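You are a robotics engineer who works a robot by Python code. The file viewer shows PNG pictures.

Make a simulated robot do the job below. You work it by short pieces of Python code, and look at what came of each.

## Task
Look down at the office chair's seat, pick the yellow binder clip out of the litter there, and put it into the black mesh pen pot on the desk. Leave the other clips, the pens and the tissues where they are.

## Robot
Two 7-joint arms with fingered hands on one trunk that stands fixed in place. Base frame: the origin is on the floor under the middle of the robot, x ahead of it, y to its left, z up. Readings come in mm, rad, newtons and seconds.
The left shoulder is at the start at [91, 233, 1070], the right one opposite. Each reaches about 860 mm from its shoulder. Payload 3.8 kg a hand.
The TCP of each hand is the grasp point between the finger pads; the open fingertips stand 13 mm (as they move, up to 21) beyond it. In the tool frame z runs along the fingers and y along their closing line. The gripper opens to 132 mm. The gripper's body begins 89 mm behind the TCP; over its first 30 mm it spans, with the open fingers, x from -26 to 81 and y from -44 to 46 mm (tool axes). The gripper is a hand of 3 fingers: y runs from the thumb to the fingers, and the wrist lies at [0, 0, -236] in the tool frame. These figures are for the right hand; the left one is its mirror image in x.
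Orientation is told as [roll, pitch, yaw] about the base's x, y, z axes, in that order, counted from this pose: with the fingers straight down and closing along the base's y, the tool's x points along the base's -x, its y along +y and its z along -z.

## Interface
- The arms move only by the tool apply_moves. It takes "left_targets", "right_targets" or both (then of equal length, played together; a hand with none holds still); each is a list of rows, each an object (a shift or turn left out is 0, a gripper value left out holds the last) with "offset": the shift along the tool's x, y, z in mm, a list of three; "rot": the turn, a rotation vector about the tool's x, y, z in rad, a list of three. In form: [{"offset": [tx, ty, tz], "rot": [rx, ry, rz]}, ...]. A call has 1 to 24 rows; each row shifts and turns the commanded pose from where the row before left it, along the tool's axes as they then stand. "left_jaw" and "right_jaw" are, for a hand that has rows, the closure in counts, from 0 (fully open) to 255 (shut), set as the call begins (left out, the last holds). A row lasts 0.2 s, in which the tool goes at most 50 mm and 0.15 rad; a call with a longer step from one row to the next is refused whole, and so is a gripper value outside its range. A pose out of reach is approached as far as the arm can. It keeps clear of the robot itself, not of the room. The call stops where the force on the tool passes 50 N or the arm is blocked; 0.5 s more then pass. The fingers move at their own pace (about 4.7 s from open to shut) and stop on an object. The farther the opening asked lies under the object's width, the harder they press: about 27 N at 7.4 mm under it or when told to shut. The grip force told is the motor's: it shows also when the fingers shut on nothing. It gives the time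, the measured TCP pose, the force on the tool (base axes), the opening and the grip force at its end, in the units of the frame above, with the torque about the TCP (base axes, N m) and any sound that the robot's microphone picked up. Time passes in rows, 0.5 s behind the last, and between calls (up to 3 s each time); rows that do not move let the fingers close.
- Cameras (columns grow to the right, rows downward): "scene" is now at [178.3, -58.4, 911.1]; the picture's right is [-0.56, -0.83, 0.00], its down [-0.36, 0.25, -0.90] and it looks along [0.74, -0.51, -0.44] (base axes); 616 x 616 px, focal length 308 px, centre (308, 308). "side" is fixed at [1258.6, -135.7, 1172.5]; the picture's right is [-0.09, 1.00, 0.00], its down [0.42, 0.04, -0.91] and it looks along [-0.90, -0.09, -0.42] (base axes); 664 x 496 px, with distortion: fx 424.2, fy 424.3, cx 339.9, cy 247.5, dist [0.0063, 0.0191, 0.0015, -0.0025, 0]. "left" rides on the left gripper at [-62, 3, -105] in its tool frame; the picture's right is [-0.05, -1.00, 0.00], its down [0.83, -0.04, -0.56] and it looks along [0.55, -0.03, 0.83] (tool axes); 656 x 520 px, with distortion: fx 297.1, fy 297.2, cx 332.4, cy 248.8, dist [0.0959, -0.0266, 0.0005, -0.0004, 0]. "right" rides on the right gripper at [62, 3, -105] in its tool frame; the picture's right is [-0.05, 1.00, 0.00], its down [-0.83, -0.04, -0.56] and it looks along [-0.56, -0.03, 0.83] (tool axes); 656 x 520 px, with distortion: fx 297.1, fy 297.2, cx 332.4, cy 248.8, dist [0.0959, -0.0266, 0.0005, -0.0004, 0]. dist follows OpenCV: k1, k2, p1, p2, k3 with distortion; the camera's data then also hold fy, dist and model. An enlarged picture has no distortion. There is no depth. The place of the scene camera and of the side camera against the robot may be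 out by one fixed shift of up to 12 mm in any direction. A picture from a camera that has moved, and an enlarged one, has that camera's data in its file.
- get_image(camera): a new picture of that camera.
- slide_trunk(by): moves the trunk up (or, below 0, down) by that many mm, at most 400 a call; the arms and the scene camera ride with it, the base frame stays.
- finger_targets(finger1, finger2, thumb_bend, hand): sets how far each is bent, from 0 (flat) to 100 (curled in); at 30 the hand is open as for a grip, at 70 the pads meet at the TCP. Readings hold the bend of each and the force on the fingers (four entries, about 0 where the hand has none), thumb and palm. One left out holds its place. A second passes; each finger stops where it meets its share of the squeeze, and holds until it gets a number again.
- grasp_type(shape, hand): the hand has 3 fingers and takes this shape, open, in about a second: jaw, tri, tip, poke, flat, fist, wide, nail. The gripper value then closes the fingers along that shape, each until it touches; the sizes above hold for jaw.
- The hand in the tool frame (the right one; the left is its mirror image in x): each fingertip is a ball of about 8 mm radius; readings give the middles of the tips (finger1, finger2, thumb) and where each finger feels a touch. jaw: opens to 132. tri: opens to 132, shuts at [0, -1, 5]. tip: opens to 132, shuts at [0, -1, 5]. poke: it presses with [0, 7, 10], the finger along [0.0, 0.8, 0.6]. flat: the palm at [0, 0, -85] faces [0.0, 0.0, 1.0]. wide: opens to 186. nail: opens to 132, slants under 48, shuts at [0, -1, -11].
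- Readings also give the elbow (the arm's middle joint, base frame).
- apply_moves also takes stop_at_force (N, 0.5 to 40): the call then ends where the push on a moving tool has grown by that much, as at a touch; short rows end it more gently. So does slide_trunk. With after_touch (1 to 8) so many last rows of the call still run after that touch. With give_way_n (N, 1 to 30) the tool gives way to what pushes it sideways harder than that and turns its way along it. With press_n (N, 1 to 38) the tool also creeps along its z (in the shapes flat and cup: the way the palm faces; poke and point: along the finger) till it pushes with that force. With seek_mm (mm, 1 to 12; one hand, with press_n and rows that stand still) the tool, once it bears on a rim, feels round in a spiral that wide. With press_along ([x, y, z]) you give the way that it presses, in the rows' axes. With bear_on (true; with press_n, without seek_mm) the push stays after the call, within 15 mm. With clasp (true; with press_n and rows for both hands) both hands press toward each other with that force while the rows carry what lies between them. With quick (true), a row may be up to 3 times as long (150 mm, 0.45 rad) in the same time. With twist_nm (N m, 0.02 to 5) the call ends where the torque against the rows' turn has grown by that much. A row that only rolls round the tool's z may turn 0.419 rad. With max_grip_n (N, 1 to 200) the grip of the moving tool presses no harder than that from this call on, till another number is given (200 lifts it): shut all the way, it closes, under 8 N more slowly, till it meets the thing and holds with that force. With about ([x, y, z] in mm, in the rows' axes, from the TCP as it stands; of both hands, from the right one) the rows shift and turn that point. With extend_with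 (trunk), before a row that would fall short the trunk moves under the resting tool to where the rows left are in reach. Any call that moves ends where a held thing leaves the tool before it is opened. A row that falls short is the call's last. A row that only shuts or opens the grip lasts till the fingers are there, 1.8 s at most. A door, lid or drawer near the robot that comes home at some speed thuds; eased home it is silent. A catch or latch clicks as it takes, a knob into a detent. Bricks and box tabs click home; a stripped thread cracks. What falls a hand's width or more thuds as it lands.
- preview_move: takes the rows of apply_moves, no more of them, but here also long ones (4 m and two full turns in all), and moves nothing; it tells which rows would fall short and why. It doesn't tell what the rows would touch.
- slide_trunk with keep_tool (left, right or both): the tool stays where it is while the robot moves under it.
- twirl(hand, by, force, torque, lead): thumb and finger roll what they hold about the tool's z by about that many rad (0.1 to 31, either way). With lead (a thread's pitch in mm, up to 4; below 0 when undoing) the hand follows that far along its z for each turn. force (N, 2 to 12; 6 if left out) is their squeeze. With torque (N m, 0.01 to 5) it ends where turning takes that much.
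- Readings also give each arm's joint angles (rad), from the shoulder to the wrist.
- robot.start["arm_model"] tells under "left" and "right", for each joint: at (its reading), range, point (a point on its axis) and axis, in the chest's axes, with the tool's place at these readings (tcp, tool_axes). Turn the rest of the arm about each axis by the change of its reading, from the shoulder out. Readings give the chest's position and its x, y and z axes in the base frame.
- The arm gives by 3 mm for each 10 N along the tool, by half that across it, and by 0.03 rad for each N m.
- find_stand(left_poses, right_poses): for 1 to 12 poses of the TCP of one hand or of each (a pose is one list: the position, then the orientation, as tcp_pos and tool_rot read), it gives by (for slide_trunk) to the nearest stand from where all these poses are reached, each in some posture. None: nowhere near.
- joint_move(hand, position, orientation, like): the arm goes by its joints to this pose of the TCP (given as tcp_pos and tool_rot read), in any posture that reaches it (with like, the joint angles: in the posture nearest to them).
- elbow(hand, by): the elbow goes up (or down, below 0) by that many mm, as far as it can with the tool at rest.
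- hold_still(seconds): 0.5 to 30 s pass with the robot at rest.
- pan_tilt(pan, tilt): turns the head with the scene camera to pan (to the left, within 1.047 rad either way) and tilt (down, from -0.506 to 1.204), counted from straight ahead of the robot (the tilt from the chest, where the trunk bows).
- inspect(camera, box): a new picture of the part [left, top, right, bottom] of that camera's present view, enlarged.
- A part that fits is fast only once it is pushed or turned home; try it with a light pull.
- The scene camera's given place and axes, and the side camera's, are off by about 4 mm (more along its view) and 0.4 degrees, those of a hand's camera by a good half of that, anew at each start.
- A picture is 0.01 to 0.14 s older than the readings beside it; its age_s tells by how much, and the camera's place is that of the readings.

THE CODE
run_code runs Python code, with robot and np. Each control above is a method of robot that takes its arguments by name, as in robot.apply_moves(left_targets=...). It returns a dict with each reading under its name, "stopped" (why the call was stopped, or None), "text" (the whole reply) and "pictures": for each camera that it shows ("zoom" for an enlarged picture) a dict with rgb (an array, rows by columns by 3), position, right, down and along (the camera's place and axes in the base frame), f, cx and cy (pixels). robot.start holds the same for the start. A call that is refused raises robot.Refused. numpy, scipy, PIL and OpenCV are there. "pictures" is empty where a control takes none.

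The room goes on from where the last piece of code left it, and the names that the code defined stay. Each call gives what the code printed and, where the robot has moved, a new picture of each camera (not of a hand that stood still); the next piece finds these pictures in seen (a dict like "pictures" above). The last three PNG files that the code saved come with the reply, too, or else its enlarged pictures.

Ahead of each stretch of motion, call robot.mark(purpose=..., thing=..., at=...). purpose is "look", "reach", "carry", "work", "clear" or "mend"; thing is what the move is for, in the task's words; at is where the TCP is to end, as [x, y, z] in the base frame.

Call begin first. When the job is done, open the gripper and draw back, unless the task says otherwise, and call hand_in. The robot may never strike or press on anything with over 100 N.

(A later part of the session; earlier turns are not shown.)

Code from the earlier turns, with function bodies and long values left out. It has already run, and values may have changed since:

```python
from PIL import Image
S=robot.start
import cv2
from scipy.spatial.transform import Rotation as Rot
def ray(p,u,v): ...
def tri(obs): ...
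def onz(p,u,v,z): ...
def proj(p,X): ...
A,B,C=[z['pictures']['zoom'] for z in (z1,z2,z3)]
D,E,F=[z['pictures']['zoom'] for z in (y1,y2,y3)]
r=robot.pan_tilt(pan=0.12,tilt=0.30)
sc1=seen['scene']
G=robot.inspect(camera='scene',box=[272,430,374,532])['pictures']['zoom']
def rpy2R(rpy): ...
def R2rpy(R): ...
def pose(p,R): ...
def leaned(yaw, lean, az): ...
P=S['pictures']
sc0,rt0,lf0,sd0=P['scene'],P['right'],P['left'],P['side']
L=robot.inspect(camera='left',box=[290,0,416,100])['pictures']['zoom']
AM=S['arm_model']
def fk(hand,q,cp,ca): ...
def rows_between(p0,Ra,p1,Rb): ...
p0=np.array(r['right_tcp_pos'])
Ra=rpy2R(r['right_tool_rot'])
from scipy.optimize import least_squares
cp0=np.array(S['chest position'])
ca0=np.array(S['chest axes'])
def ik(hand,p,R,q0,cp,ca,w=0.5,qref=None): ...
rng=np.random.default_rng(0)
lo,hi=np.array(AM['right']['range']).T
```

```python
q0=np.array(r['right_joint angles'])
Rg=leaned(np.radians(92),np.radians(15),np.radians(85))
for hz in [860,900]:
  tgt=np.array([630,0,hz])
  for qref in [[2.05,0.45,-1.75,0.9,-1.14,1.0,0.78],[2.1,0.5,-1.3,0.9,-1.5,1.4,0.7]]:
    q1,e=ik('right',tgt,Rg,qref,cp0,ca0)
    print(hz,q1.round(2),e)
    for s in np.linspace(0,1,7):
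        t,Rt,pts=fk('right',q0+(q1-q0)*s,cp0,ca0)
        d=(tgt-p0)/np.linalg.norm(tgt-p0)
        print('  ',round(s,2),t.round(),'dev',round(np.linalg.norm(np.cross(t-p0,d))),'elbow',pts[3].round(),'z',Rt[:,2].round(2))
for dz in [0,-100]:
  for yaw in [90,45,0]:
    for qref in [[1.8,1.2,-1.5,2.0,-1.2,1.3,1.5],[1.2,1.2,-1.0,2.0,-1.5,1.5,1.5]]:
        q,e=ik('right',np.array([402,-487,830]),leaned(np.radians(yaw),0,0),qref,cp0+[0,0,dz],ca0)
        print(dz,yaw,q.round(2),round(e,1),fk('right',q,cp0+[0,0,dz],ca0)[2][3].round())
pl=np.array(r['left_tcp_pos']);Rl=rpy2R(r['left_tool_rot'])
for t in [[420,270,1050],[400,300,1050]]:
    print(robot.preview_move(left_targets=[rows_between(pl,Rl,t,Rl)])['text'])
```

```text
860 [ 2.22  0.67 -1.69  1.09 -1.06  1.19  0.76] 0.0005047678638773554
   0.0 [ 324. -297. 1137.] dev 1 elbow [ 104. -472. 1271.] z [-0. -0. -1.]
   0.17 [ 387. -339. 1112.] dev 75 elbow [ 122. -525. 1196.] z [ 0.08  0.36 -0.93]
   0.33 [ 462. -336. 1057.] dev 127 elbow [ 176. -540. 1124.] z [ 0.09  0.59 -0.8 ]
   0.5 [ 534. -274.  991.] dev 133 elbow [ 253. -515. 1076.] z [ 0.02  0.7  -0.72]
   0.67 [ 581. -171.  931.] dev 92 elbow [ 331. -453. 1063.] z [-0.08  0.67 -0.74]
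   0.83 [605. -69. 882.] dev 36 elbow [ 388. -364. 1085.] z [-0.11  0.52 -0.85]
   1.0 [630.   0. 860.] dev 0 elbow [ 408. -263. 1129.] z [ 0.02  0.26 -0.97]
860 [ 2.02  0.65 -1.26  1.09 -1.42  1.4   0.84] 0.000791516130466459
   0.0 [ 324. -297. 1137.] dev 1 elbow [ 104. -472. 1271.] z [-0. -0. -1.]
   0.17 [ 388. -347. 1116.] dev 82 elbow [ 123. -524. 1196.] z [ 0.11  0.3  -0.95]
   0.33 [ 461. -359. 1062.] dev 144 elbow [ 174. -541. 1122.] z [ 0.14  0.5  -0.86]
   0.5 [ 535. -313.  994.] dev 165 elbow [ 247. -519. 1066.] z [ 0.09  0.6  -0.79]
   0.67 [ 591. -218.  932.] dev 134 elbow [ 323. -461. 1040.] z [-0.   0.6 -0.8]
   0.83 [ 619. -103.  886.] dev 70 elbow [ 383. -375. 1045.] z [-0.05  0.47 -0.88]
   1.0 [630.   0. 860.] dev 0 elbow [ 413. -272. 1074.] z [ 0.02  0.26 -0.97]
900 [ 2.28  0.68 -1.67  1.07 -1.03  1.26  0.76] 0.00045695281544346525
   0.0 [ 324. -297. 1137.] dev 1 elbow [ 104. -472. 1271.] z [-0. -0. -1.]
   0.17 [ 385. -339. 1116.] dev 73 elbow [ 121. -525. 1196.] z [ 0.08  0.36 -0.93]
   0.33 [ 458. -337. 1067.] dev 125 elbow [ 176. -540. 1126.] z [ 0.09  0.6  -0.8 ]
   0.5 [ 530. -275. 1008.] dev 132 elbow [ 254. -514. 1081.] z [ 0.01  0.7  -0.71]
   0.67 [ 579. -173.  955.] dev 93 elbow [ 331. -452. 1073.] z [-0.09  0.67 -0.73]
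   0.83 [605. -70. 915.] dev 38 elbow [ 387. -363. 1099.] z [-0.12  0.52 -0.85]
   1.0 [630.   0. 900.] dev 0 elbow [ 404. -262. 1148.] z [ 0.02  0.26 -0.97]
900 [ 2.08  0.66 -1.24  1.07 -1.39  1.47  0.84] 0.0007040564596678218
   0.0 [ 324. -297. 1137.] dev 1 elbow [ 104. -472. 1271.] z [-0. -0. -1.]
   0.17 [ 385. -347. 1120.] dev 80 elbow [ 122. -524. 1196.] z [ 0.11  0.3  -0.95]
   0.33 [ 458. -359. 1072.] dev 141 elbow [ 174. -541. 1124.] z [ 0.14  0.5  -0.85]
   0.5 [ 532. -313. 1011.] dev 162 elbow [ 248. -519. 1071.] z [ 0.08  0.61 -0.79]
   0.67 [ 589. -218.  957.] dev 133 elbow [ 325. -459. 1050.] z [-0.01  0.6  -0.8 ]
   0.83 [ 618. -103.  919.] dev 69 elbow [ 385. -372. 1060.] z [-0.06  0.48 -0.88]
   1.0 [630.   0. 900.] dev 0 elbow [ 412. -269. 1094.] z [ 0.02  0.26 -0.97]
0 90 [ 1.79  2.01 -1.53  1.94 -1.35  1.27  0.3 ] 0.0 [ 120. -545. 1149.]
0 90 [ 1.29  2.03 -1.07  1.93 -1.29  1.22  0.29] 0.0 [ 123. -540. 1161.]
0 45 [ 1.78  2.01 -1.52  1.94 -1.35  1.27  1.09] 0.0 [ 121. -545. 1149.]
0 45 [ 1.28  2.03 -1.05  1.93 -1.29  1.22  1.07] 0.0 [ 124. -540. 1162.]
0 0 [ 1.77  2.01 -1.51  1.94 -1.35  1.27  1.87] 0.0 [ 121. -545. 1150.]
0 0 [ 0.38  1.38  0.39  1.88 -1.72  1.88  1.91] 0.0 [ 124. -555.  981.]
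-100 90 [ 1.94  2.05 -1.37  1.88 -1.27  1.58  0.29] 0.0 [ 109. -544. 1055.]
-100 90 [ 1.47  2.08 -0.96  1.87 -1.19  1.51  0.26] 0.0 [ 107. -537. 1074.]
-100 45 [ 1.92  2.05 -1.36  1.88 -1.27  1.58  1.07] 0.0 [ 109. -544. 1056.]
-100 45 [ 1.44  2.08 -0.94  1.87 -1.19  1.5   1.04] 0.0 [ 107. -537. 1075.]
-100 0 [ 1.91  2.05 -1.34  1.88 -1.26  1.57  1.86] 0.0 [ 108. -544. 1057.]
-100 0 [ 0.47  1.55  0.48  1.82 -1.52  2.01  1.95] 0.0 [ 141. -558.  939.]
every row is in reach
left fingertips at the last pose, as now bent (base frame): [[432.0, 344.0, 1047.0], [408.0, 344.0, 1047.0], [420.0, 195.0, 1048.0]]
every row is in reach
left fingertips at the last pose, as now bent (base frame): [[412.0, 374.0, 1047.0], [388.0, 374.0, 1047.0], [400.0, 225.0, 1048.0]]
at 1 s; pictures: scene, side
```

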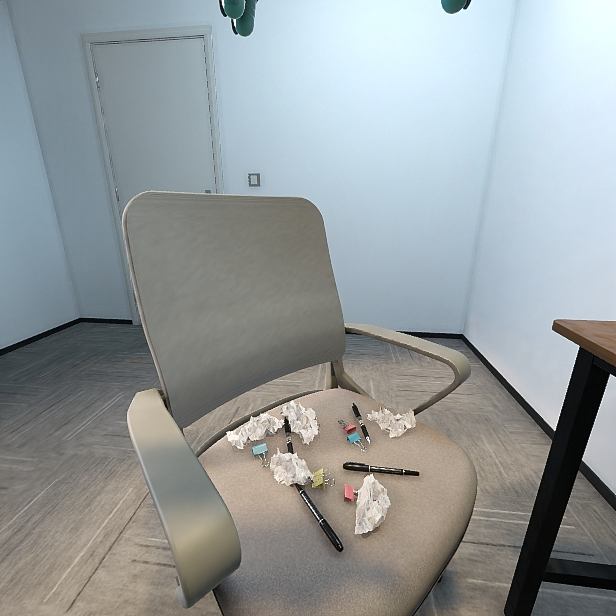

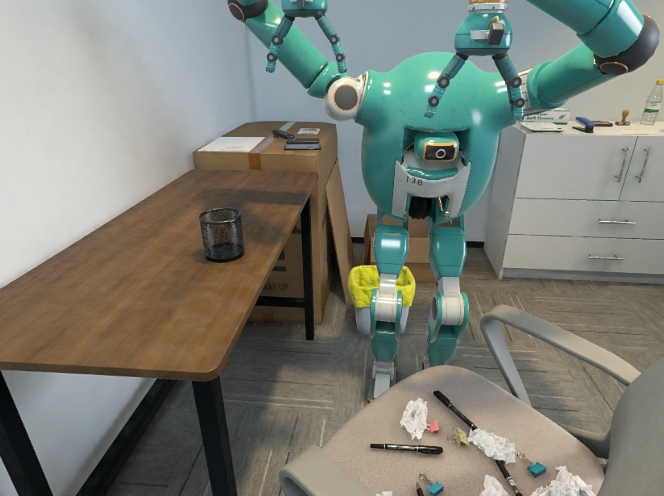

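```python
def to_rows(ps,Rs):
    return [rows_between(ps[i],Rs[i],ps[i+1],Rs[i+1]) for i in range(len(ps)-1)]
def ease(n,k=0.6):
    t=np.linspace(0,1,n+1);return (1-k)*t+k*(0.5-0.5*np.cos(np.pi*t))
def line(pa,Ra,pb,Rb,n):
    pa=np.array(pa,float);pb=np.array(pb,float);rv=Rot.from_matrix(Ra.T@Rb).as_rotvec()
    s=ease(n)
    return to_rows([pa+(pb-pa)*u for u in s],[Ra@Rot.from_rotvec(rv*u).as_matrix() for u in s])
def show(r,h='right'):
    print('stopped',r['stopped'])
    print('\n'.join(l for l in r['text'].split('\n') if not l.startswith('left_') or l.startswith('left_tcp') or l.startswith('left_elbow') or l.startswith('left_ft')))
robot.mark(purpose='clear',thing='left hand out of the way to the yellow binder clip',at=[400,270,1060])
r=robot.apply_moves(left_targets=line(pl,Rl,[400,270,1060],Rl,8))
print(r['stopped'],r['left_tcp_pos'],r['left_joint angles'])
if r['stopped'] is None and r['left_tcp_pos'][1]>230:
    tgt=np.array([630,-10,920.])
    q1,e=ik('right',tgt,Rg,[2.05,0.45,-1.75,0.9,-1.14,1.0,0.78],np.array(r['chest position']),r['chest axes'])
    robot.mark(purpose='reach',thing='yellow binder clip',at=[630,-10,920])
    r=robot.joint_move(hand='right',position=tgt.tolist(),orientation=R2rpy(Rg).tolist(),like=q1.tolist())
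    print(r['stopped'])
    r=robot.grasp_type(shape='tip',hand='right')
    show(r)
```

```text
None [401.3, 268.5, 1061.6] [2.328, 1.588, -1.178, 1.998, -1.023, 1.899, -0.524]
None
stopped None
time_s: 8.5
left_tcp_pos: [401.0, 268.3, 1062.0]
left_ft_force: [0.3, -0.6, -0.1]
left_elbow: [238.9, 494.8, 1186.8]
right_tcp_pos: [630.1, -10.9, 919.2]
right_tool_rot: [-0.034, -0.26, 1.609]
right_ft_force: [-0.5, -0.8, 0.8]
right_moment: [-0.02, 0.0, -0.02]
right_gripper_width: 131.9
right_grip_force: 0.0
right_shape: tip
right_bend: [30.0, 30.0, 30.0]
right_finger forces: [0.1, 0.0, 0.1, 0.0, 0.0, 0.0]
right_fingertips: [[12.4, 74.5, 5.2], [-11.4, 74.6, 4.4], [0.7, -75.2, 3.9]]
right_joint angles: [2.293, 0.709, -1.639, 1.077, -1.038, 1.306, 0.759]
right_elbow: [402.0, -269.7, 1153.2]
trunk travel left (down, up): [-359.0, 122.0]
chest position: [44.0, 0.2, 1058.0]
chest axes: [[0.8804, 0.0, -0.4743], [0.0, 1.0, 0.0], [0.4743, 0.0, 0.8804]]
head pan, tilt: [0.12, 0.3]
at 8 s; pictures: scene, right, left, side
```

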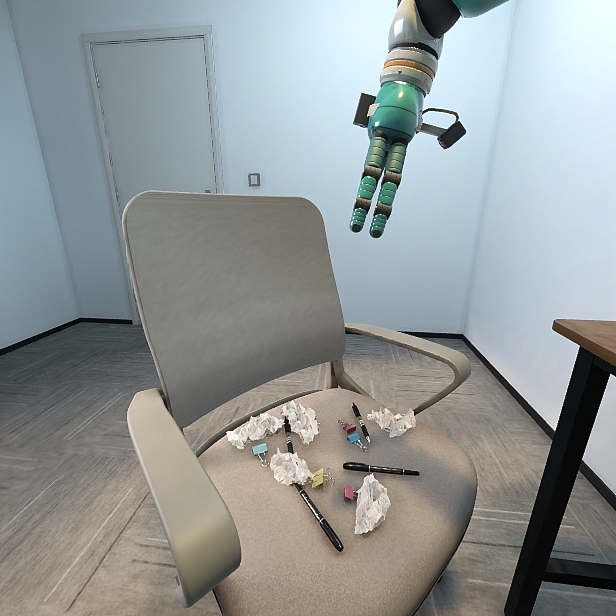

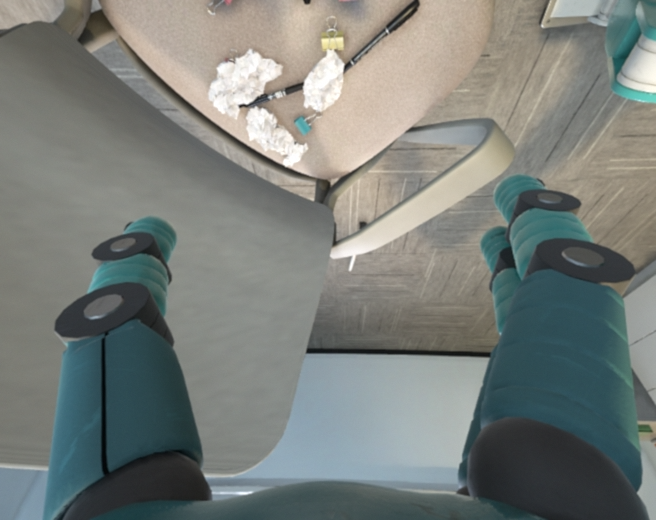

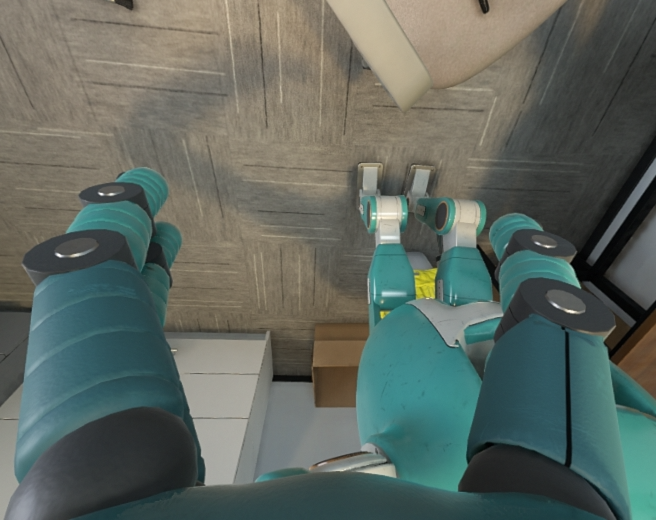

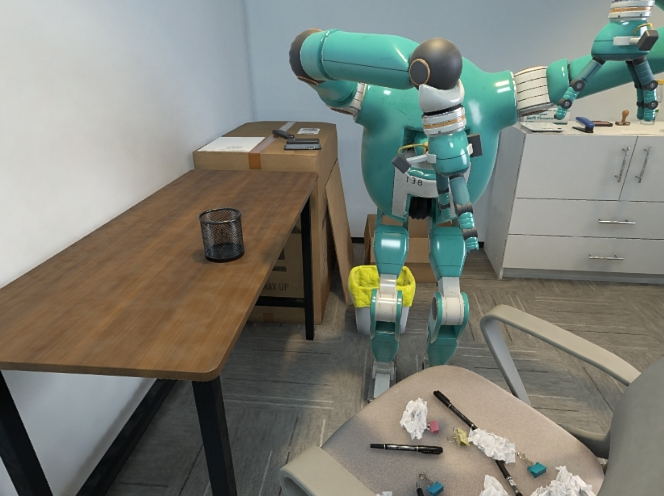

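```python
rt1=seen['right']
Z1=robot.inspect(camera='right',box=[278,0,388,87])['pictures']['zoom']
Image.fromarray(Z1['rgb']).save('r1.png')
robot.mark(purpose='reach',thing='yellow binder clip',at=[630,-10,650])
r=robot.slide_trunk(by=-270)
show(r)
```

```text
stopped None
time_s: 13.0
left_tcp_pos: [400.4, 269.4, 793.7]
left_ft_force: [-0.9, -0.3, -1.0]
left_elbow: [296.9, 510.0, 883.4]
right_tcp_pos: [630.5, -9.2, 648.8]
right_tool_rot: [-0.036, -0.26, 1.609]
right_ft_force: [-0.4, -0.7, 0.8]
right_moment: [0.01, -0.01, -0.02]
right_gripper_width: 131.9
right_grip_force: 0.1
right_shape: tip
right_bend: [30.0, 30.0, 30.0]
right_finger forces: [0.0, 0.1, 0.0, 0.1, 0.1, 0.1]
right_fingertips: [[12.4, 74.5, 5.2], [-11.4, 74.6, 4.4], [0.7, -75.2, 3.9]]
right_joint angles: [2.379, 0.895, -1.243, 1.463, -1.379, 1.487, 1.08]
right_elbow: [468.6, -321.1, 827.8]
trunk travel left (down, up): [-89.0, 392.0]
chest position: [109.9, -0.9, 785.4]
chest axes: [[0.7051, 0.0, -0.7091], [0.0, 1.0, 0.0], [0.7091, 0.0, 0.7051]]
head pan, tilt: [0.12, 0.4]
at 13 s; pictures: scene, right, left, side, r1.png
```

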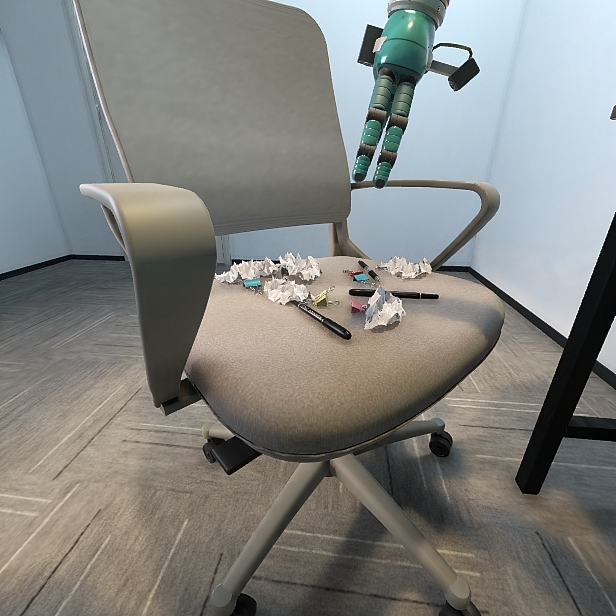

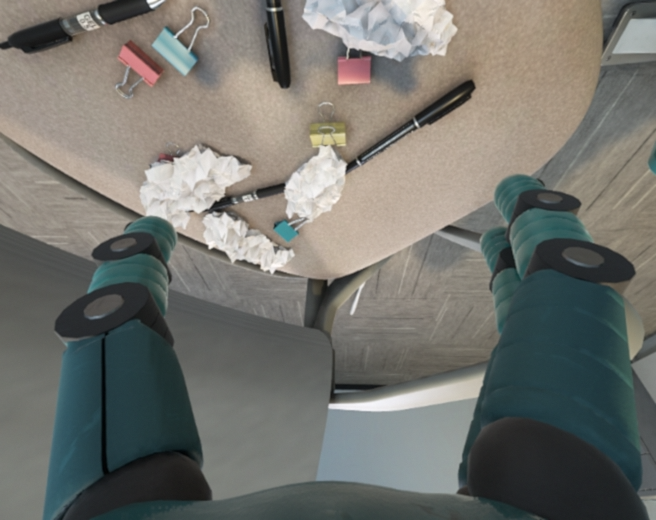

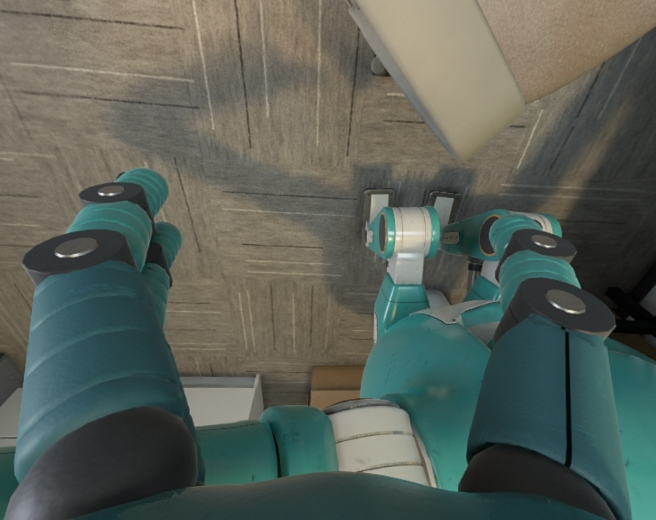

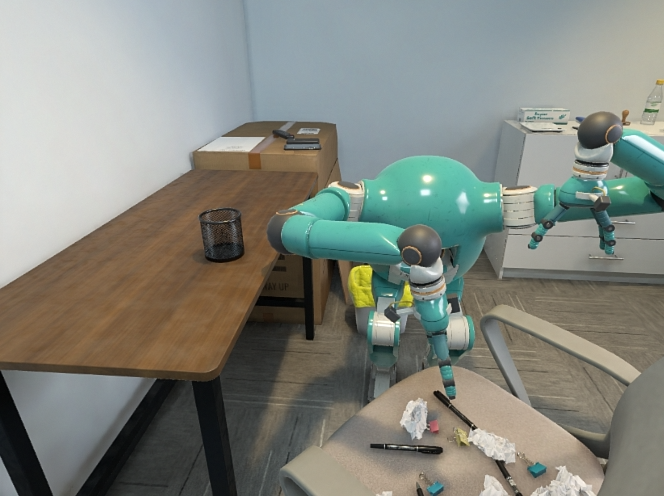

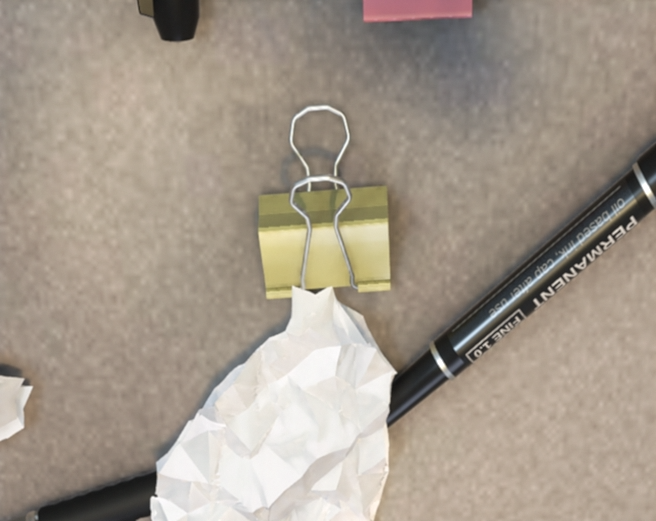

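```python
r2=r; rt2=seen['right']; sc2=seen['scene']; sd2=seen['side']
Z2=robot.inspect(camera='right',box=[273,88,383,175])['pictures']['zoom']
Z3=robot.inspect(camera='scene',box=[272,247,374,349])['pictures']['zoom']
Z4=robot.inspect(camera='side',box=[395,365,525,462])['pictures']['zoom']
Image.fromarray(Z2['rgb']).save('r2.png');Image.fromarray(Z3['rgb']).save('s2.png');Image.fromarray(Z4['rgb']).save('d2.png')
```

```text
at 13 s; pictures: r2.png, s2.png, d2.png
```

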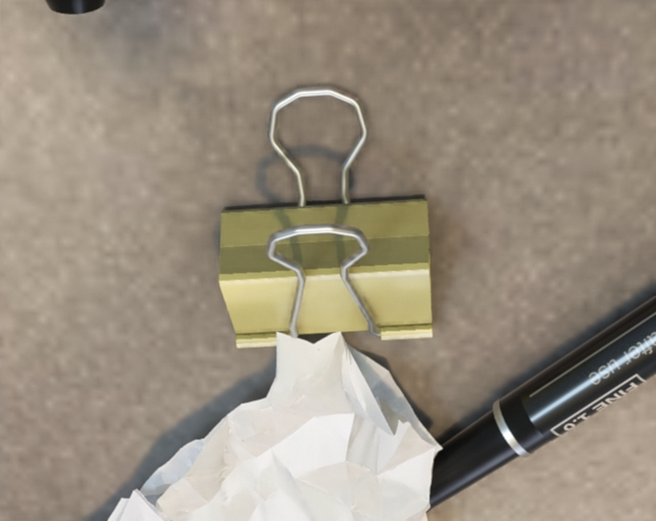

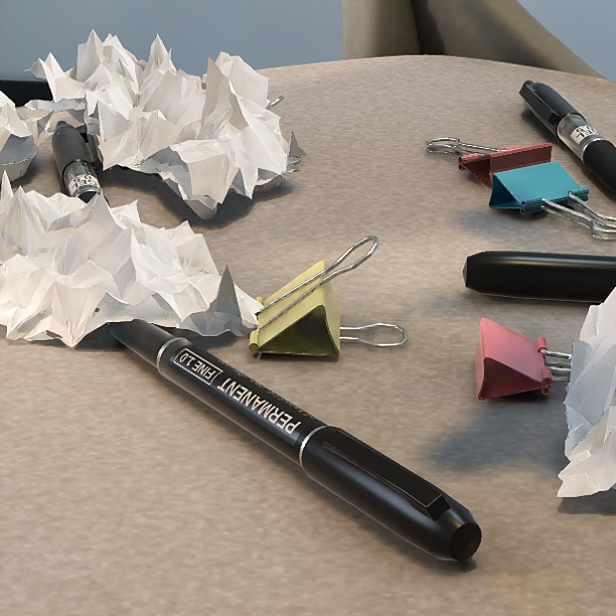

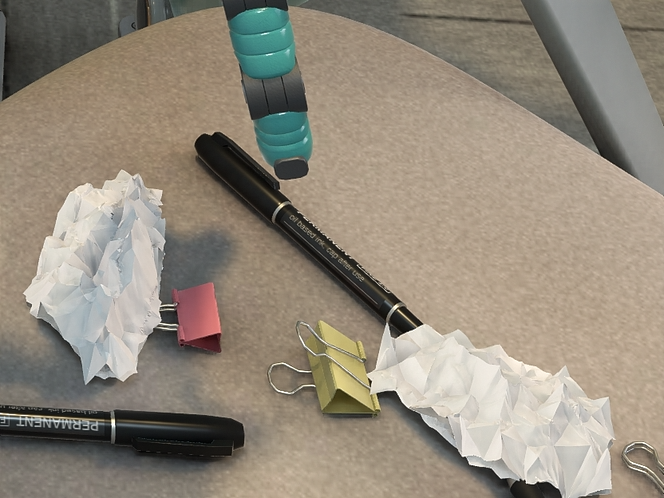

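```python
views={'A':(A,'scene'),'G':(G,'scene'),'Z3':(Z3,'scene'),'B':(B,'side'),'Z4':(Z4,'side'),'C':(C,'right'),'Z1':(Z1,'right'),'Z2':(Z2,'right'),'D':(D,'scene'),'E':(E,'side'),'F':(F,'right')}
obs={
'napex':dict(A=(269,289),B=(264,154),C=(321,242),G=(307,320),Z1=(388,222),Z2=(430,264),Z3=(322,306),Z4=(319,320)),
'fapex':dict(A=(258,212),B=(284,230),C=(313,311),G=(309,231),Z1=(258,231),Z2=(220,277),Z3=(323,261),Z4=(339,390)),
'nback':dict(A=(298,309),C=(301,232),G=(320,357),Z1=(387,186),Z2=(427,200),Z3=(339,357)),
'fback':dict(B=(267,254),Z1=(259,195),Z2=(222,212),Z4=(323,413)),
'nmouth':dict(A=(213,346),B=(307,179),C=(353,230),G=(248,349),Z1=(390,286),Z2=(432,331),Z3=(253,347),Z4=(360,343)),
'fmouth':dict(A=(204,267),B=(326,251),C=(345,296),G=(252,260),Z1=(266,294),Z2=(236,341),Z4=(377,409)),
'uh':dict(A=(298,194),B=(241,158),C=(297,299),Z1=(320,179),Z2=(316,230),Z3=(375,241),Z4=(298,325)),
'lh':dict(A=(356,243),B=(209,214),C=(257,268),G=(377,314),Z1=(319,108),Z2=(318,92),Z3=(405,334),Z4=(269,376)),
'pinkn':dict(A=(429,276),G=(442,403),Z3=(484,358),B=(148,113),Z4=(213,282),Z1=(472,15),C=(233,202)),
'pinkf':dict(A=(418,215),G=(442,326),Z3=(481,318),B=(157,166),Z4=(221,333),Z1=(363,20),C=(225,257)),
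'ring2':dict(A=(130,413),B=(345,146),C=(405,204),G=(180,375),Z1=(442,360),Z2=(511,427),Z3=(173,354),Z4=(396,315)),
'm2end':dict(A=(395,132),B=(183,278),C=(217,343),G=(428,219),Z1=(178,37),Z2=(75,8),Z3=(464,272),Z4=(244,434)),
}
def corr(p,x):
    Rc=np.array([p['right'],p['down'],p['along']]).T
    Rn=Rc@Rot.from_rotvec(x[3:6]).as_matrix()
    q=dict(p);q['position']=np.array(p['position'])+Rc@x[:3]+x[6:9];q['right'],q['down'],q['along']=Rn.T
    return q
cams=['scene','side','right']
sig={'scene':[3,3,5,.005,.005,.005,6,6,6],'side':[3,3,5,.005,.005,.005,6,6,6],'right':[1.5,1.5,3,.003,.003,.003,.01,.01,.01]}
def ba(anch=[]):
    names=list(obs);vn=list(views)
    X0=np.array([tri([(views[v][0],*uv) for v,uv in obs[n].items()])[0] for n in names])
    def unpack(x):
        c={k:x[9*i:9*i+9] for i,k in enumerate(cams)}
        pv=x[27:27+6*len(vn)].reshape(-1,6)
        V={v:corr(views[v][0],c[views[v][1]]+np.r_[pv[i],0,0,0]) for i,v in enumerate(vn)}
        return c,pv,V,x[27+6*len(vn):].reshape(-1,3)
    def f(x):
        c,pv,V,X=unpack(x);res=[]
        for k in cams: res+=list(c[k]/sig[k])
        for i,v in enumerate(vn): res+=list(pv[i]/(np.array([.3,.3,.3,.001,.001,.001])*(0.05 if views[v][1]=='side' else 1)))
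        for n,Xi in zip(names,X):
            for v,uv in obs[n].items(): res+=list((proj(V[v],Xi)-uv)/2.)
        for v,Xi,uv,s in anch: res+=list((proj(V[v],Xi)-uv)/s)
        return np.array(res)
    s=least_squares(f,np.r_[np.zeros(27+6*len(vn)),X0.ravel()],x_scale='jac')
    c,pv,V,X=unpack(s.x)
    print('rms',np.sqrt(np.mean(s.fun**2)).round(2),'max',np.abs(s.fun).max().round(1))
    for k in cams: print(k,c[k].round(4))
    return c,V,dict(zip(names,X))
cc,V,X=ba()
for n in X: print(n,X[n].round(1))
Rt=rpy2R(r2['right_tool_rot']);pt=np.array(r2['right_tcp_pos'])
tips=[pt+Rt@np.array(t) for t in r2['right_fingertips']]
Z5=robot.inspect(camera='scene',box=[320,110,422,212])['pictures']['zoom']
def overlay(p,cam,pts,rad=8,name=None,sc=1):
    im=cv2.resize(p['rgb'].copy(),None,fx=sc,fy=sc,interpolation=cv2.INTER_CUBIC);q=corr(p,cc[cam])
    for t in pts:
        uv=proj(q,t)*sc;d=(t-q['position'])@q['along']
        cv2.circle(im,tuple(int(round(a)) for a in uv),max(1,int(sc*rad*p['f']/d)),(255,0,0),1);cv2.circle(im,tuple(int(round(a)) for a in uv),2,(255,255,0),-1)
    Image.fromarray(im).save(name)
overlay(Z5,'scene',tips,name='o1.png');overlay(Z4,'side',tips,name='o2.png');overlay(rt2,'right',tips,name='o3.png',sc=2)
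```

```text
rms 0.58 max 2.7
scene [-2.3544 -0.5965 -0.233   0.0014 -0.0016  0.0002  3.837  -4.912  -1.1982]
side [-1.5681  0.5244 -2.7903 -0.0011  0.0007  0.0017  5.0991 -5.818  -0.1927]
right [ 0.2496 -0.9241 -3.0227 -0.0034  0.0016 -0.0017 -0.      0.      0.    ]
napex [623.3  35.9 477.4]
fapex [655.7  37.8 477.3]
nback [623.7  31.9 464.4]
fback [655.8  33.9 464.1]
nmouth [622.7  53.  466.1]
fmouth [654.6  54.7 466.2]
uh [639.7  23.8 490.7]
lh [640.2  15.7 464.2]
pinkn [604.3  -3.3 473.7]
pinkf [629.5  -2.9 473.9]
ring2 [609.   70.3 468.6]
m2end [673.5   1.1 469.9]
at 13 s; pictures: o1.png, o2.png, o3.png
```

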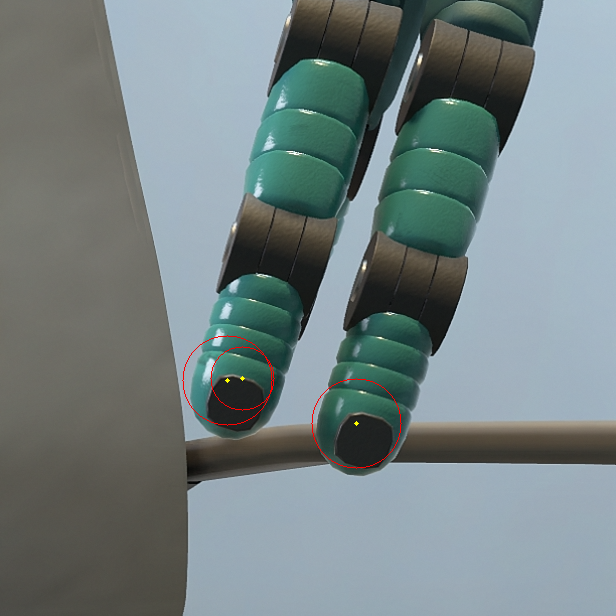

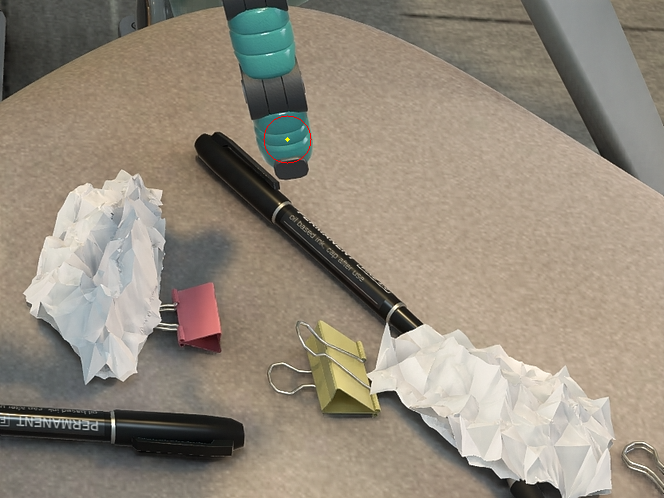

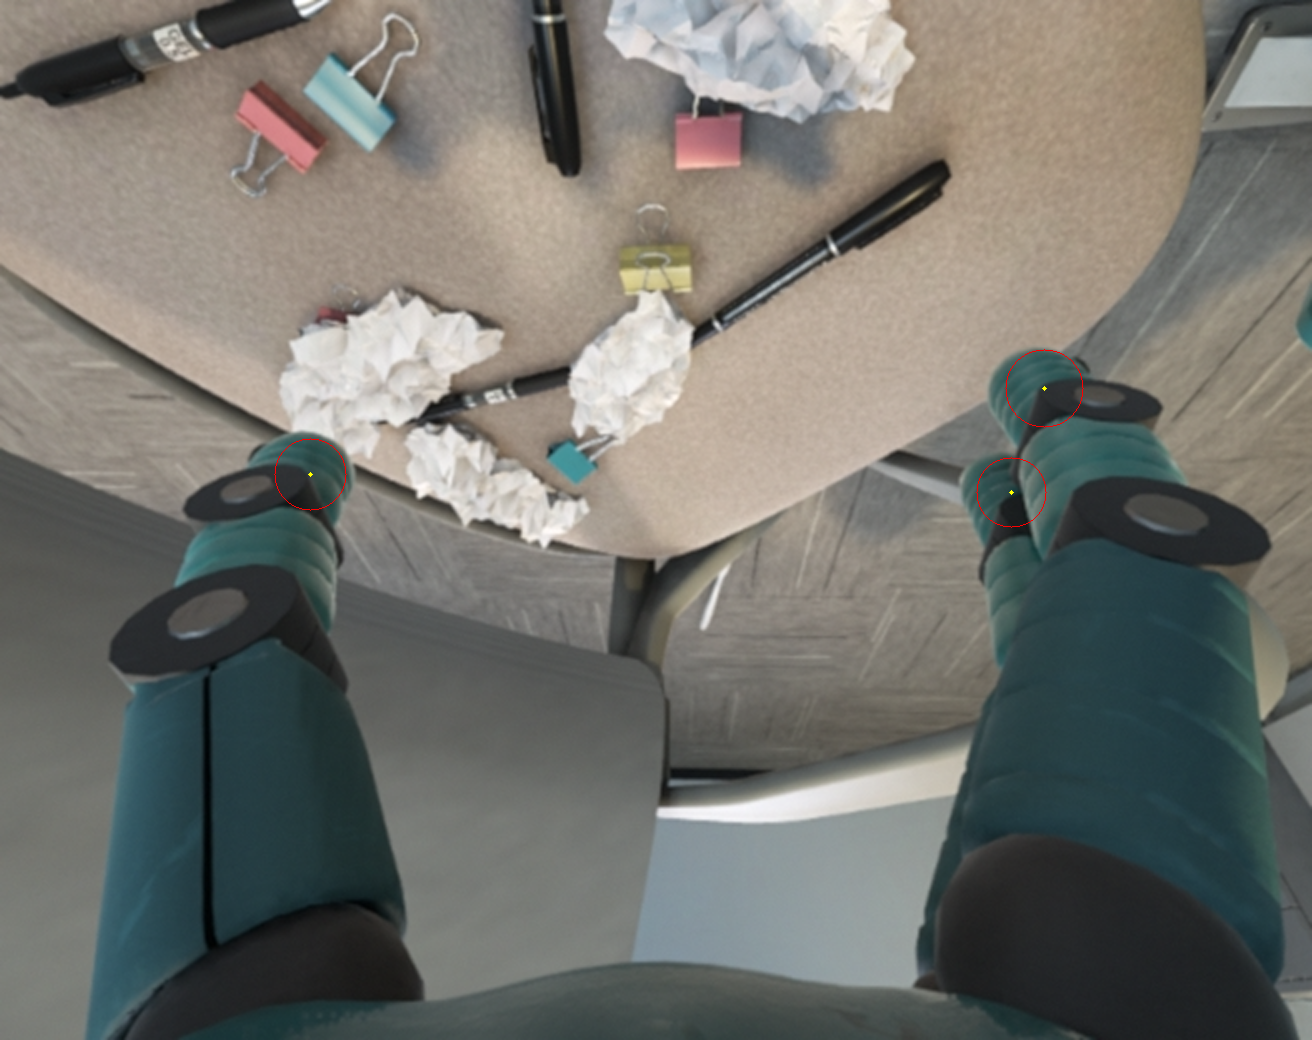

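```python
Rg=rpy2R([0,0,np.radians(107.5)])
pinch=np.array([639.3,40.0,0])
pg=pinch-Rg@np.array([-5.35,-0.3,0]);print(pg)
cp=np.array(r['chest position']);ca=r['chest axes'];q=np.array(r['right_joint angles'])
ph=pg+[0,0,528]
for z in [528,484]:
    qq,e=ik('right',pg+[0,0,z],Rg,q,cp,ca);print(qq.round(2),e,fk('right',qq,cp,ca)[2][3].round())
rows=line(r['right_tcp_pos'],rpy2R(r['right_tool_rot']),ph,Rg,13)
pv=robot.preview_move(right_targets=rows+[{'offset':[0,0,46]}]);print(pv['text'])
if 'every row is in reach' in pv['text']:
    robot.mark(purpose='reach',thing='yellow binder clip',at=ph.tolist())
    r=robot.apply_moves(right_targets=rows,right_jaw=160)
    show(r)
```

```text
[640.62266094  34.80740257   0.        ]
[ 2.33  0.55 -1.43  1.15 -1.54  1.5   0.8 ] 0.001365701205866085 [ 481. -217.  783.]
[ 2.27  0.53 -1.46  1.13 -1.57  1.44  0.79] 0.0014280295069355091 [ 480. -214.  760.]
every row is in reach
right fingertips at the last pose, as now bent (base frame): [[573.0, 0.0, 478.0], [565.0, 23.0, 478.0], [711.0, 57.0, 479.0]]
stopped None
time_s: 15.8
left_tcp_pos: [400.5, 269.3, 793.7]
left_ft_force: [0.5, 0.1, 1.5]
left_elbow: [294.3, 510.3, 885.2]
right_tcp_pos: [638.6, 33.6, 528.4]
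right_tool_rot: [0.007, -0.004, 1.876]
right_ft_force: [-0.3, -0.1, 0.6]
right_moment: [-0.01, 0.01, -0.01]
right_gripper_width: 47.9
right_grip_force: 0.2
right_shape: tip
right_bend: [55.0, 55.0, 56.0]
right_finger forces: [0.0, 0.0, 0.0, 0.0, 0.0, 0.0]
right_fingertips: [[11.8, 32.4, 4.5], [-11.3, 31.5, 5.1], [-0.2, -32.6, 3.8]]
right_joint angles: [2.321, 0.559, -1.414, 1.155, -1.543, 1.515, 0.801]
right_elbow: [483.6, -218.5, 778.5]
right joints allow a turn about the tool's z of: [2.094, -3.665]
trunk travel left (down, up): [-89.0, 392.0]
chest position: [110.0, -0.9, 785.3]
chest axes: [[0.705, 0.0, -0.7092], [0.0, 1.0, 0.0], [0.7092, 0.0, 0.705]]
head pan, tilt: [0.12, 0.401]
at 16 s; pictures: scene, right, side
```

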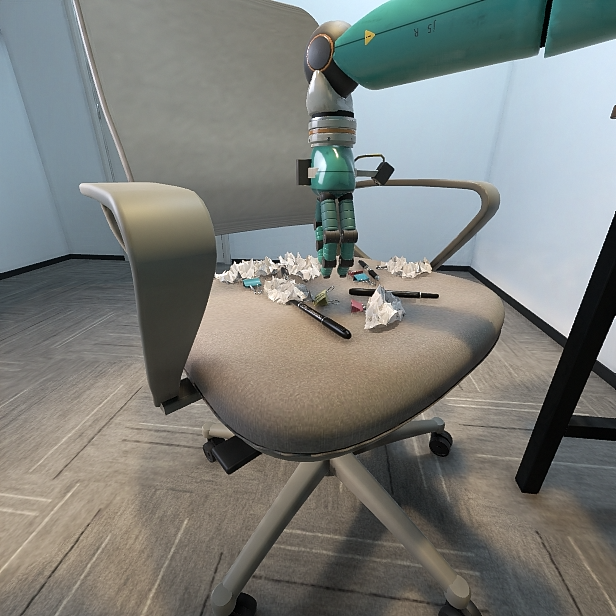

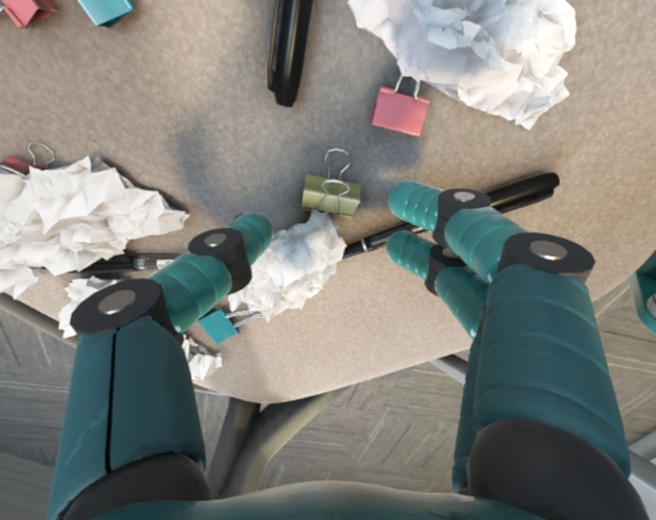

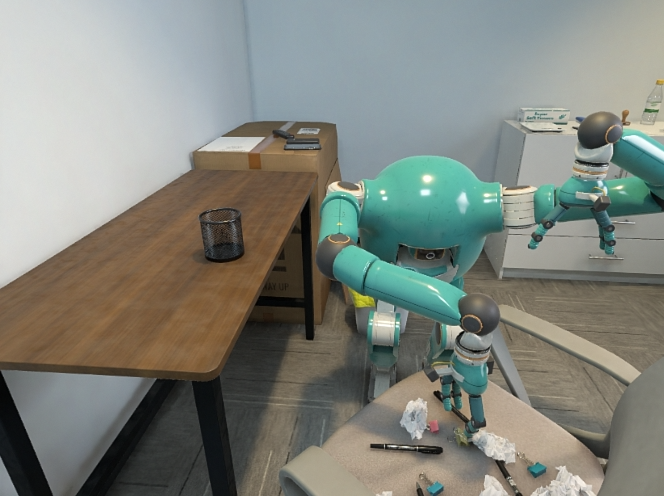

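```python
o=robot.inspect(camera='right',box=[220,100,460,290]);Z6=o['pictures']['zoom'];print(o['text']);print({a:b for a,b in Z6.items() if a!='rgb'})
print(r['pictures']['right']['position'] if 'right' in r['pictures'] else None, seen['right']['position'])
Z7=robot.inspect(camera='scene',box=[280,218,382,320])['pictures']['zoom']
Z8=robot.inspect(camera='side',box=[400,370,520,460])['pictures']['zoom']
Image.fromarray(Z6['rgb']).save('r3.png');Image.fromarray(Z7['rgb']).save('s3.png');Image.fromarray(Z8['rgb']).save('d3.png')
```

```text
2.78 times; it has an f, cx and cy of its own
{'position': array([656.6, -25.8, 632. ]), 'right': array([-0.9679, -0.2514,  0.0051]), 'down': array([-0.2059,  0.8041,  0.5577]), 'along': array([-0.1444,  0.5388, -0.83  ]), 'f': 825.4, 'cx': 307.6, 'cy': 405.6, 'age_s': 0.038}
None [656.6 -25.8 632. ]
at 16 s; pictures: r3.png, s3.png, d3.png
```

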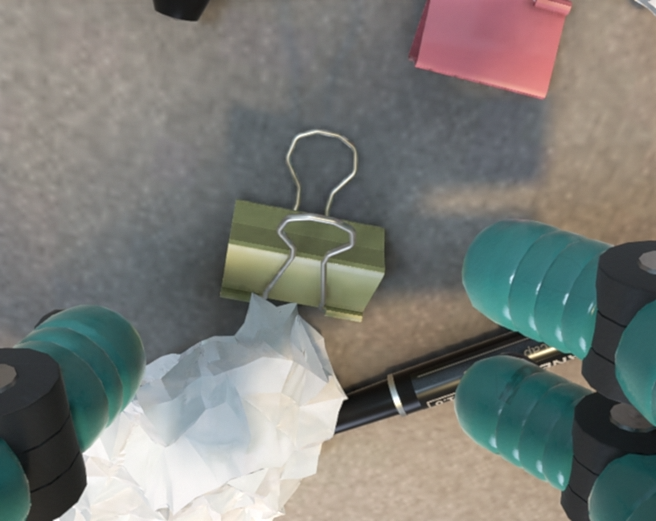

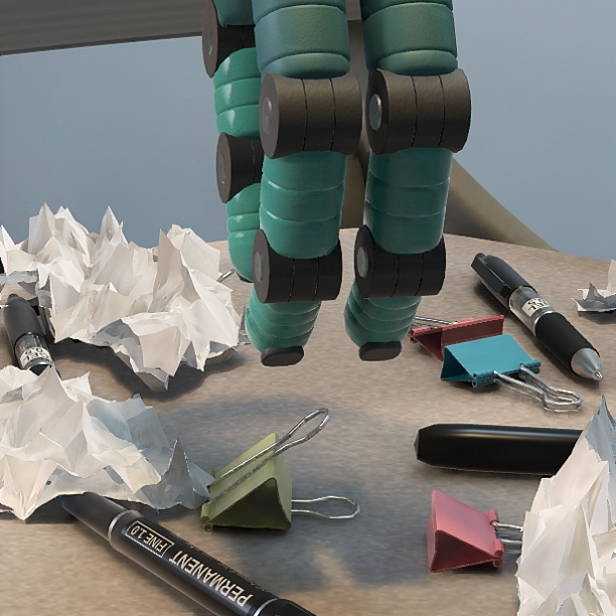

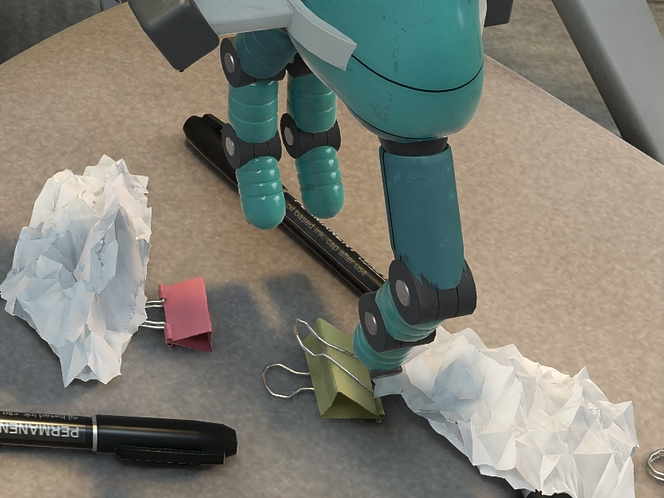

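```python
r3=r
views.update({'Z6':(Z6,'right'),'Z7':(Z7,'scene'),'Z8':(Z8,'side')})
for v,dd in {'Z6':dict(napex=(385,272),fapex=(229,243),nback=(385,228),fback=(235,201),nmouth=(362,317),fmouth=(221,291),uh=(318,217),lh=(323,132),pinkn=(545,98),pinkf=(415,67),ring2=(397,395),m2end=(177,14)),
 'Z7':dict(napex=(276,477),fapex=(275,432),nback=(291,529),nmouth=(205,519),uh=(325,411),lh=(358,507),pinkn=(437,532),pinkf=(433,491),ring2=(122,526),m2end=(416,444)),
 'Z8':dict(napex=(318,318),fapex=(339,393),fback=(321,418),uh=(296,322),lh=(264,378),pinkn=(202,277),pinkf=(212,331),m2end=(238,442))}.items():
    for n,uv in dd.items(): obs[n][v]=uv
# tool pose now, from the hand camera's nominal pose
Rc2=np.array([rt2['right'],rt2['down'],rt2['along']]).T;Rt2=rpy2R(r2['right_tool_rot'])
Rc0=np.array([rt0['right'],rt0['down'],rt0['along']]).T;Rt0=rpy2R(S['right_tool_rot'])
Rtc=Rt0.T@Rc0;ptc=Rt0.T@(rt0['position']-np.array(S['right_tcp_pos']));print(ptc,Rt2.T@(rt2['position']-np.array(r2['right_tcp_pos'])))
def tool_from_cam(p):
    Rc=np.array([p['right'],p['down'],p['along']]).T;Rt=Rot.from_matrix(Rc@Rtc.T).as_matrix();return p['position']-Rt@ptc,Rt
pt,Rt=tool_from_cam(Z6);print(pt,R2rpy(Rt))
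tips=[pt+Rt@np.array(t) for t in r3['right_fingertips']];print(np.round(tips,1))
an=[('Z6',tips[0],(511,269),5),('Z6',tips[1],(500,401),5),('Z6',tips[2],(92,358),5),('Z7',tips[0],(376,325),4),('Z7',tips[1],(278,329),4),('Z8',tips[0],(263,207),3),('Z8',tips[1],(322,197),3),('Z8',tips[2],(376,348),3)]
cc,V,X=ba(an)
for n in X: print(n,X[n].round(1))
for v,Xi,uv,s in an: print(v,(proj(V[v],Xi)-uv).round(1))
plan=[pg+[0,0,478]+Rg@np.array(t) for t in r3['right_fingertips']]
overlay(Z6,'right',tips+plan,name='o1.png');overlay(Z7,'scene',tips+plan,name='o2.png');overlay(Z1,'right',plan,name='o3.png')
```

```text
[  61.80934585    4.03839796 -102.57658654] [  62.58157985    2.18612747 -104.23308837]
[641.49297433  34.13433794 529.3437147 ] [0.00362604 0.00106437 1.87706602]
[[614.1  13.1 525. ]
 [608.   35.4 524.3]
 [672.5  44.1 525.4]]
rms 0.68 max 2.7
scene [-2.0816 -1.9573 -0.0805 -0.0009 -0.002  -0.0007  5.1829 -4.328   2.1795]
side [-1.2996  0.1343 -1.9919 -0.0008  0.0004  0.0006  3.3023 -4.9085  0.7324]
right [ 0.1555  0.2878 -4.92   -0.006   0.0031 -0.0033  0.      0.0001  0.0002]
napex [623.1  36.2 482. ]
fapex [655.2  38.3 481.9]
nback [623.3  32.2 469. ]
fback [655.3  34.4 468.6]
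nmouth [622.3  53.3 470.7]
fmouth [654.1  55.  470.7]
uh [639.7  24.3 494.7]
lh [640.2  16.2 468.6]
pinkn [604.1  -2.8 478.1]
pinkf [629.3  -2.2 478.3]
ring2 [608.7  70.6 473.2]
m2end [673.    1.6 474.3]
Z6 [ 3.8 -0.2]
Z6 [-4.8 -3.3]
Z6 [-2.1  2. ]
Z7 [ 0.8 -4. ]
Z7 [-0.6 -1.2]
Z8 [-0.4 -0.6]
Z8 [0.6 2.3]
Z8 [ 3.6 -4.4]
at 16 s; pictures: o1.png, o2.png, o3.png
```

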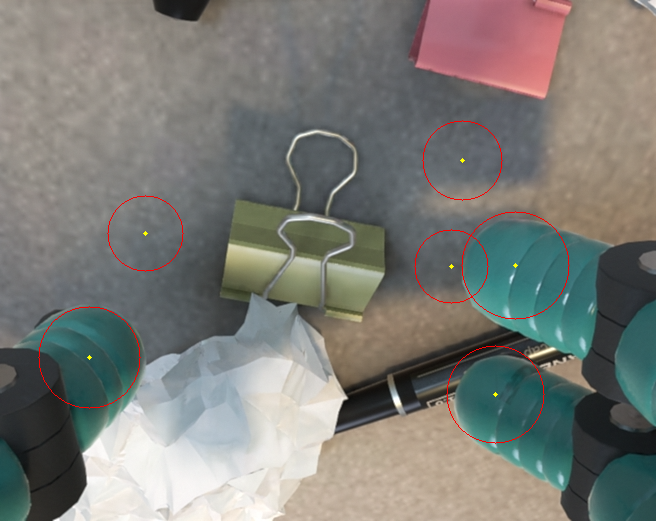

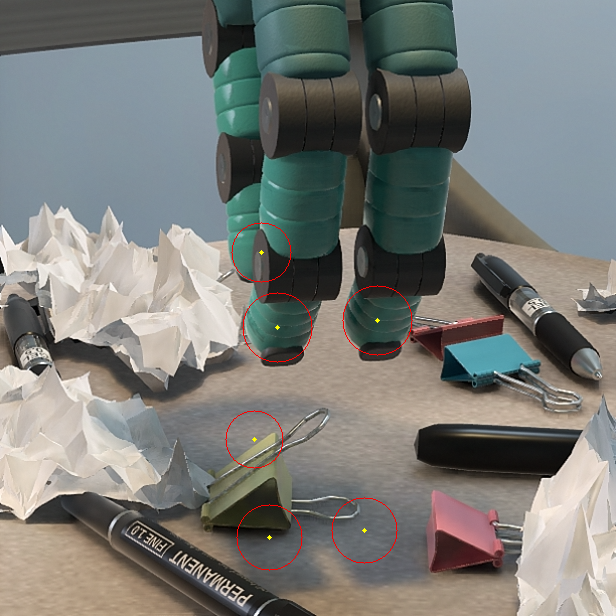

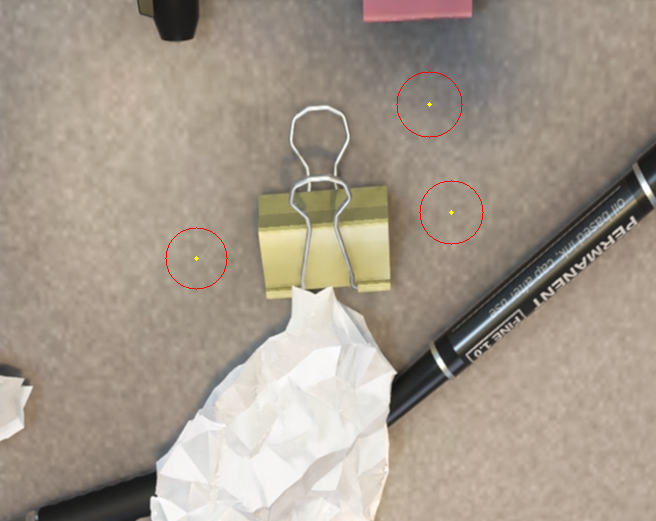

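```python
robot.mark(purpose='reach',thing='yellow binder clip',at=(pg+[0,0,481.5]).tolist())
rows=[{'offset':[0,0,d]} for d in [5,5,5,5,5,5,5,4,3,2,1.5,1]]
r=robot.apply_moves(right_targets=rows,stop_at_force=3)
show(r)
def look3(tag,rb=[220,130,460,320],sb=[280,240,382,342],db=[400,385,520,475]):
    a=robot.inspect(camera='right',box=rb)['pictures']['zoom']
    b=robot.inspect(camera='scene',box=sb)['pictures']['zoom']
    c=robot.inspect(camera='side',box=db)['pictures']['zoom']
    for n,p in zip('rsd',(a,b,c)): Image.fromarray(p['rgb']).save(f'{n}{tag}.png')
    return a,b,c
W4=look3('4');print(tool_from_cam(W4[0])[0])
```

```text
stopped None
time_s: 18.5
left_tcp_pos: [400.4, 269.4, 793.7]
left_ft_force: [-0.6, -0.4, -0.4]
left_elbow: [294.3, 510.3, 885.2]
right_tcp_pos: [639.6, 34.6, 483.5]
right_tool_rot: [0.007, -0.005, 1.875]
right_ft_force: [0.2, 0.7, -0.1]
right_moment: [0.03, -0.01, -0.01]
right_gripper_width: 47.9
right_grip_force: 0.0
right_shape: tip
right_bend: [55.0, 55.0, 56.0]
right_finger forces: [0.0, 0.1, 0.1, 0.0, 0.0, 0.1]
right_fingertips: [[11.8, 32.4, 4.5], [-11.3, 31.5, 5.1], [-0.2, -32.6, 3.8]]
right_joint angles: [2.255, 0.532, -1.44, 1.131, -1.587, 1.447, 0.794]
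right_elbow: [480.5, -213.8, 757.9]
right joints allow a turn about the tool's z of: [2.094, -3.665]
trunk travel left (down, up): [-89.0, 392.0]
chest position: [110.0, -0.9, 785.3]
chest axes: [[0.7051, 0.0, -0.7091], [0.0, 1.0, 0.0], [0.7091, 0.0, 0.7051]]
head pan, tilt: [0.12, 0.401]
[642.00838752  34.27619749 485.23668809]
at 19 s; pictures: scene, right, side, r4.png, s4.png, d4.png
```

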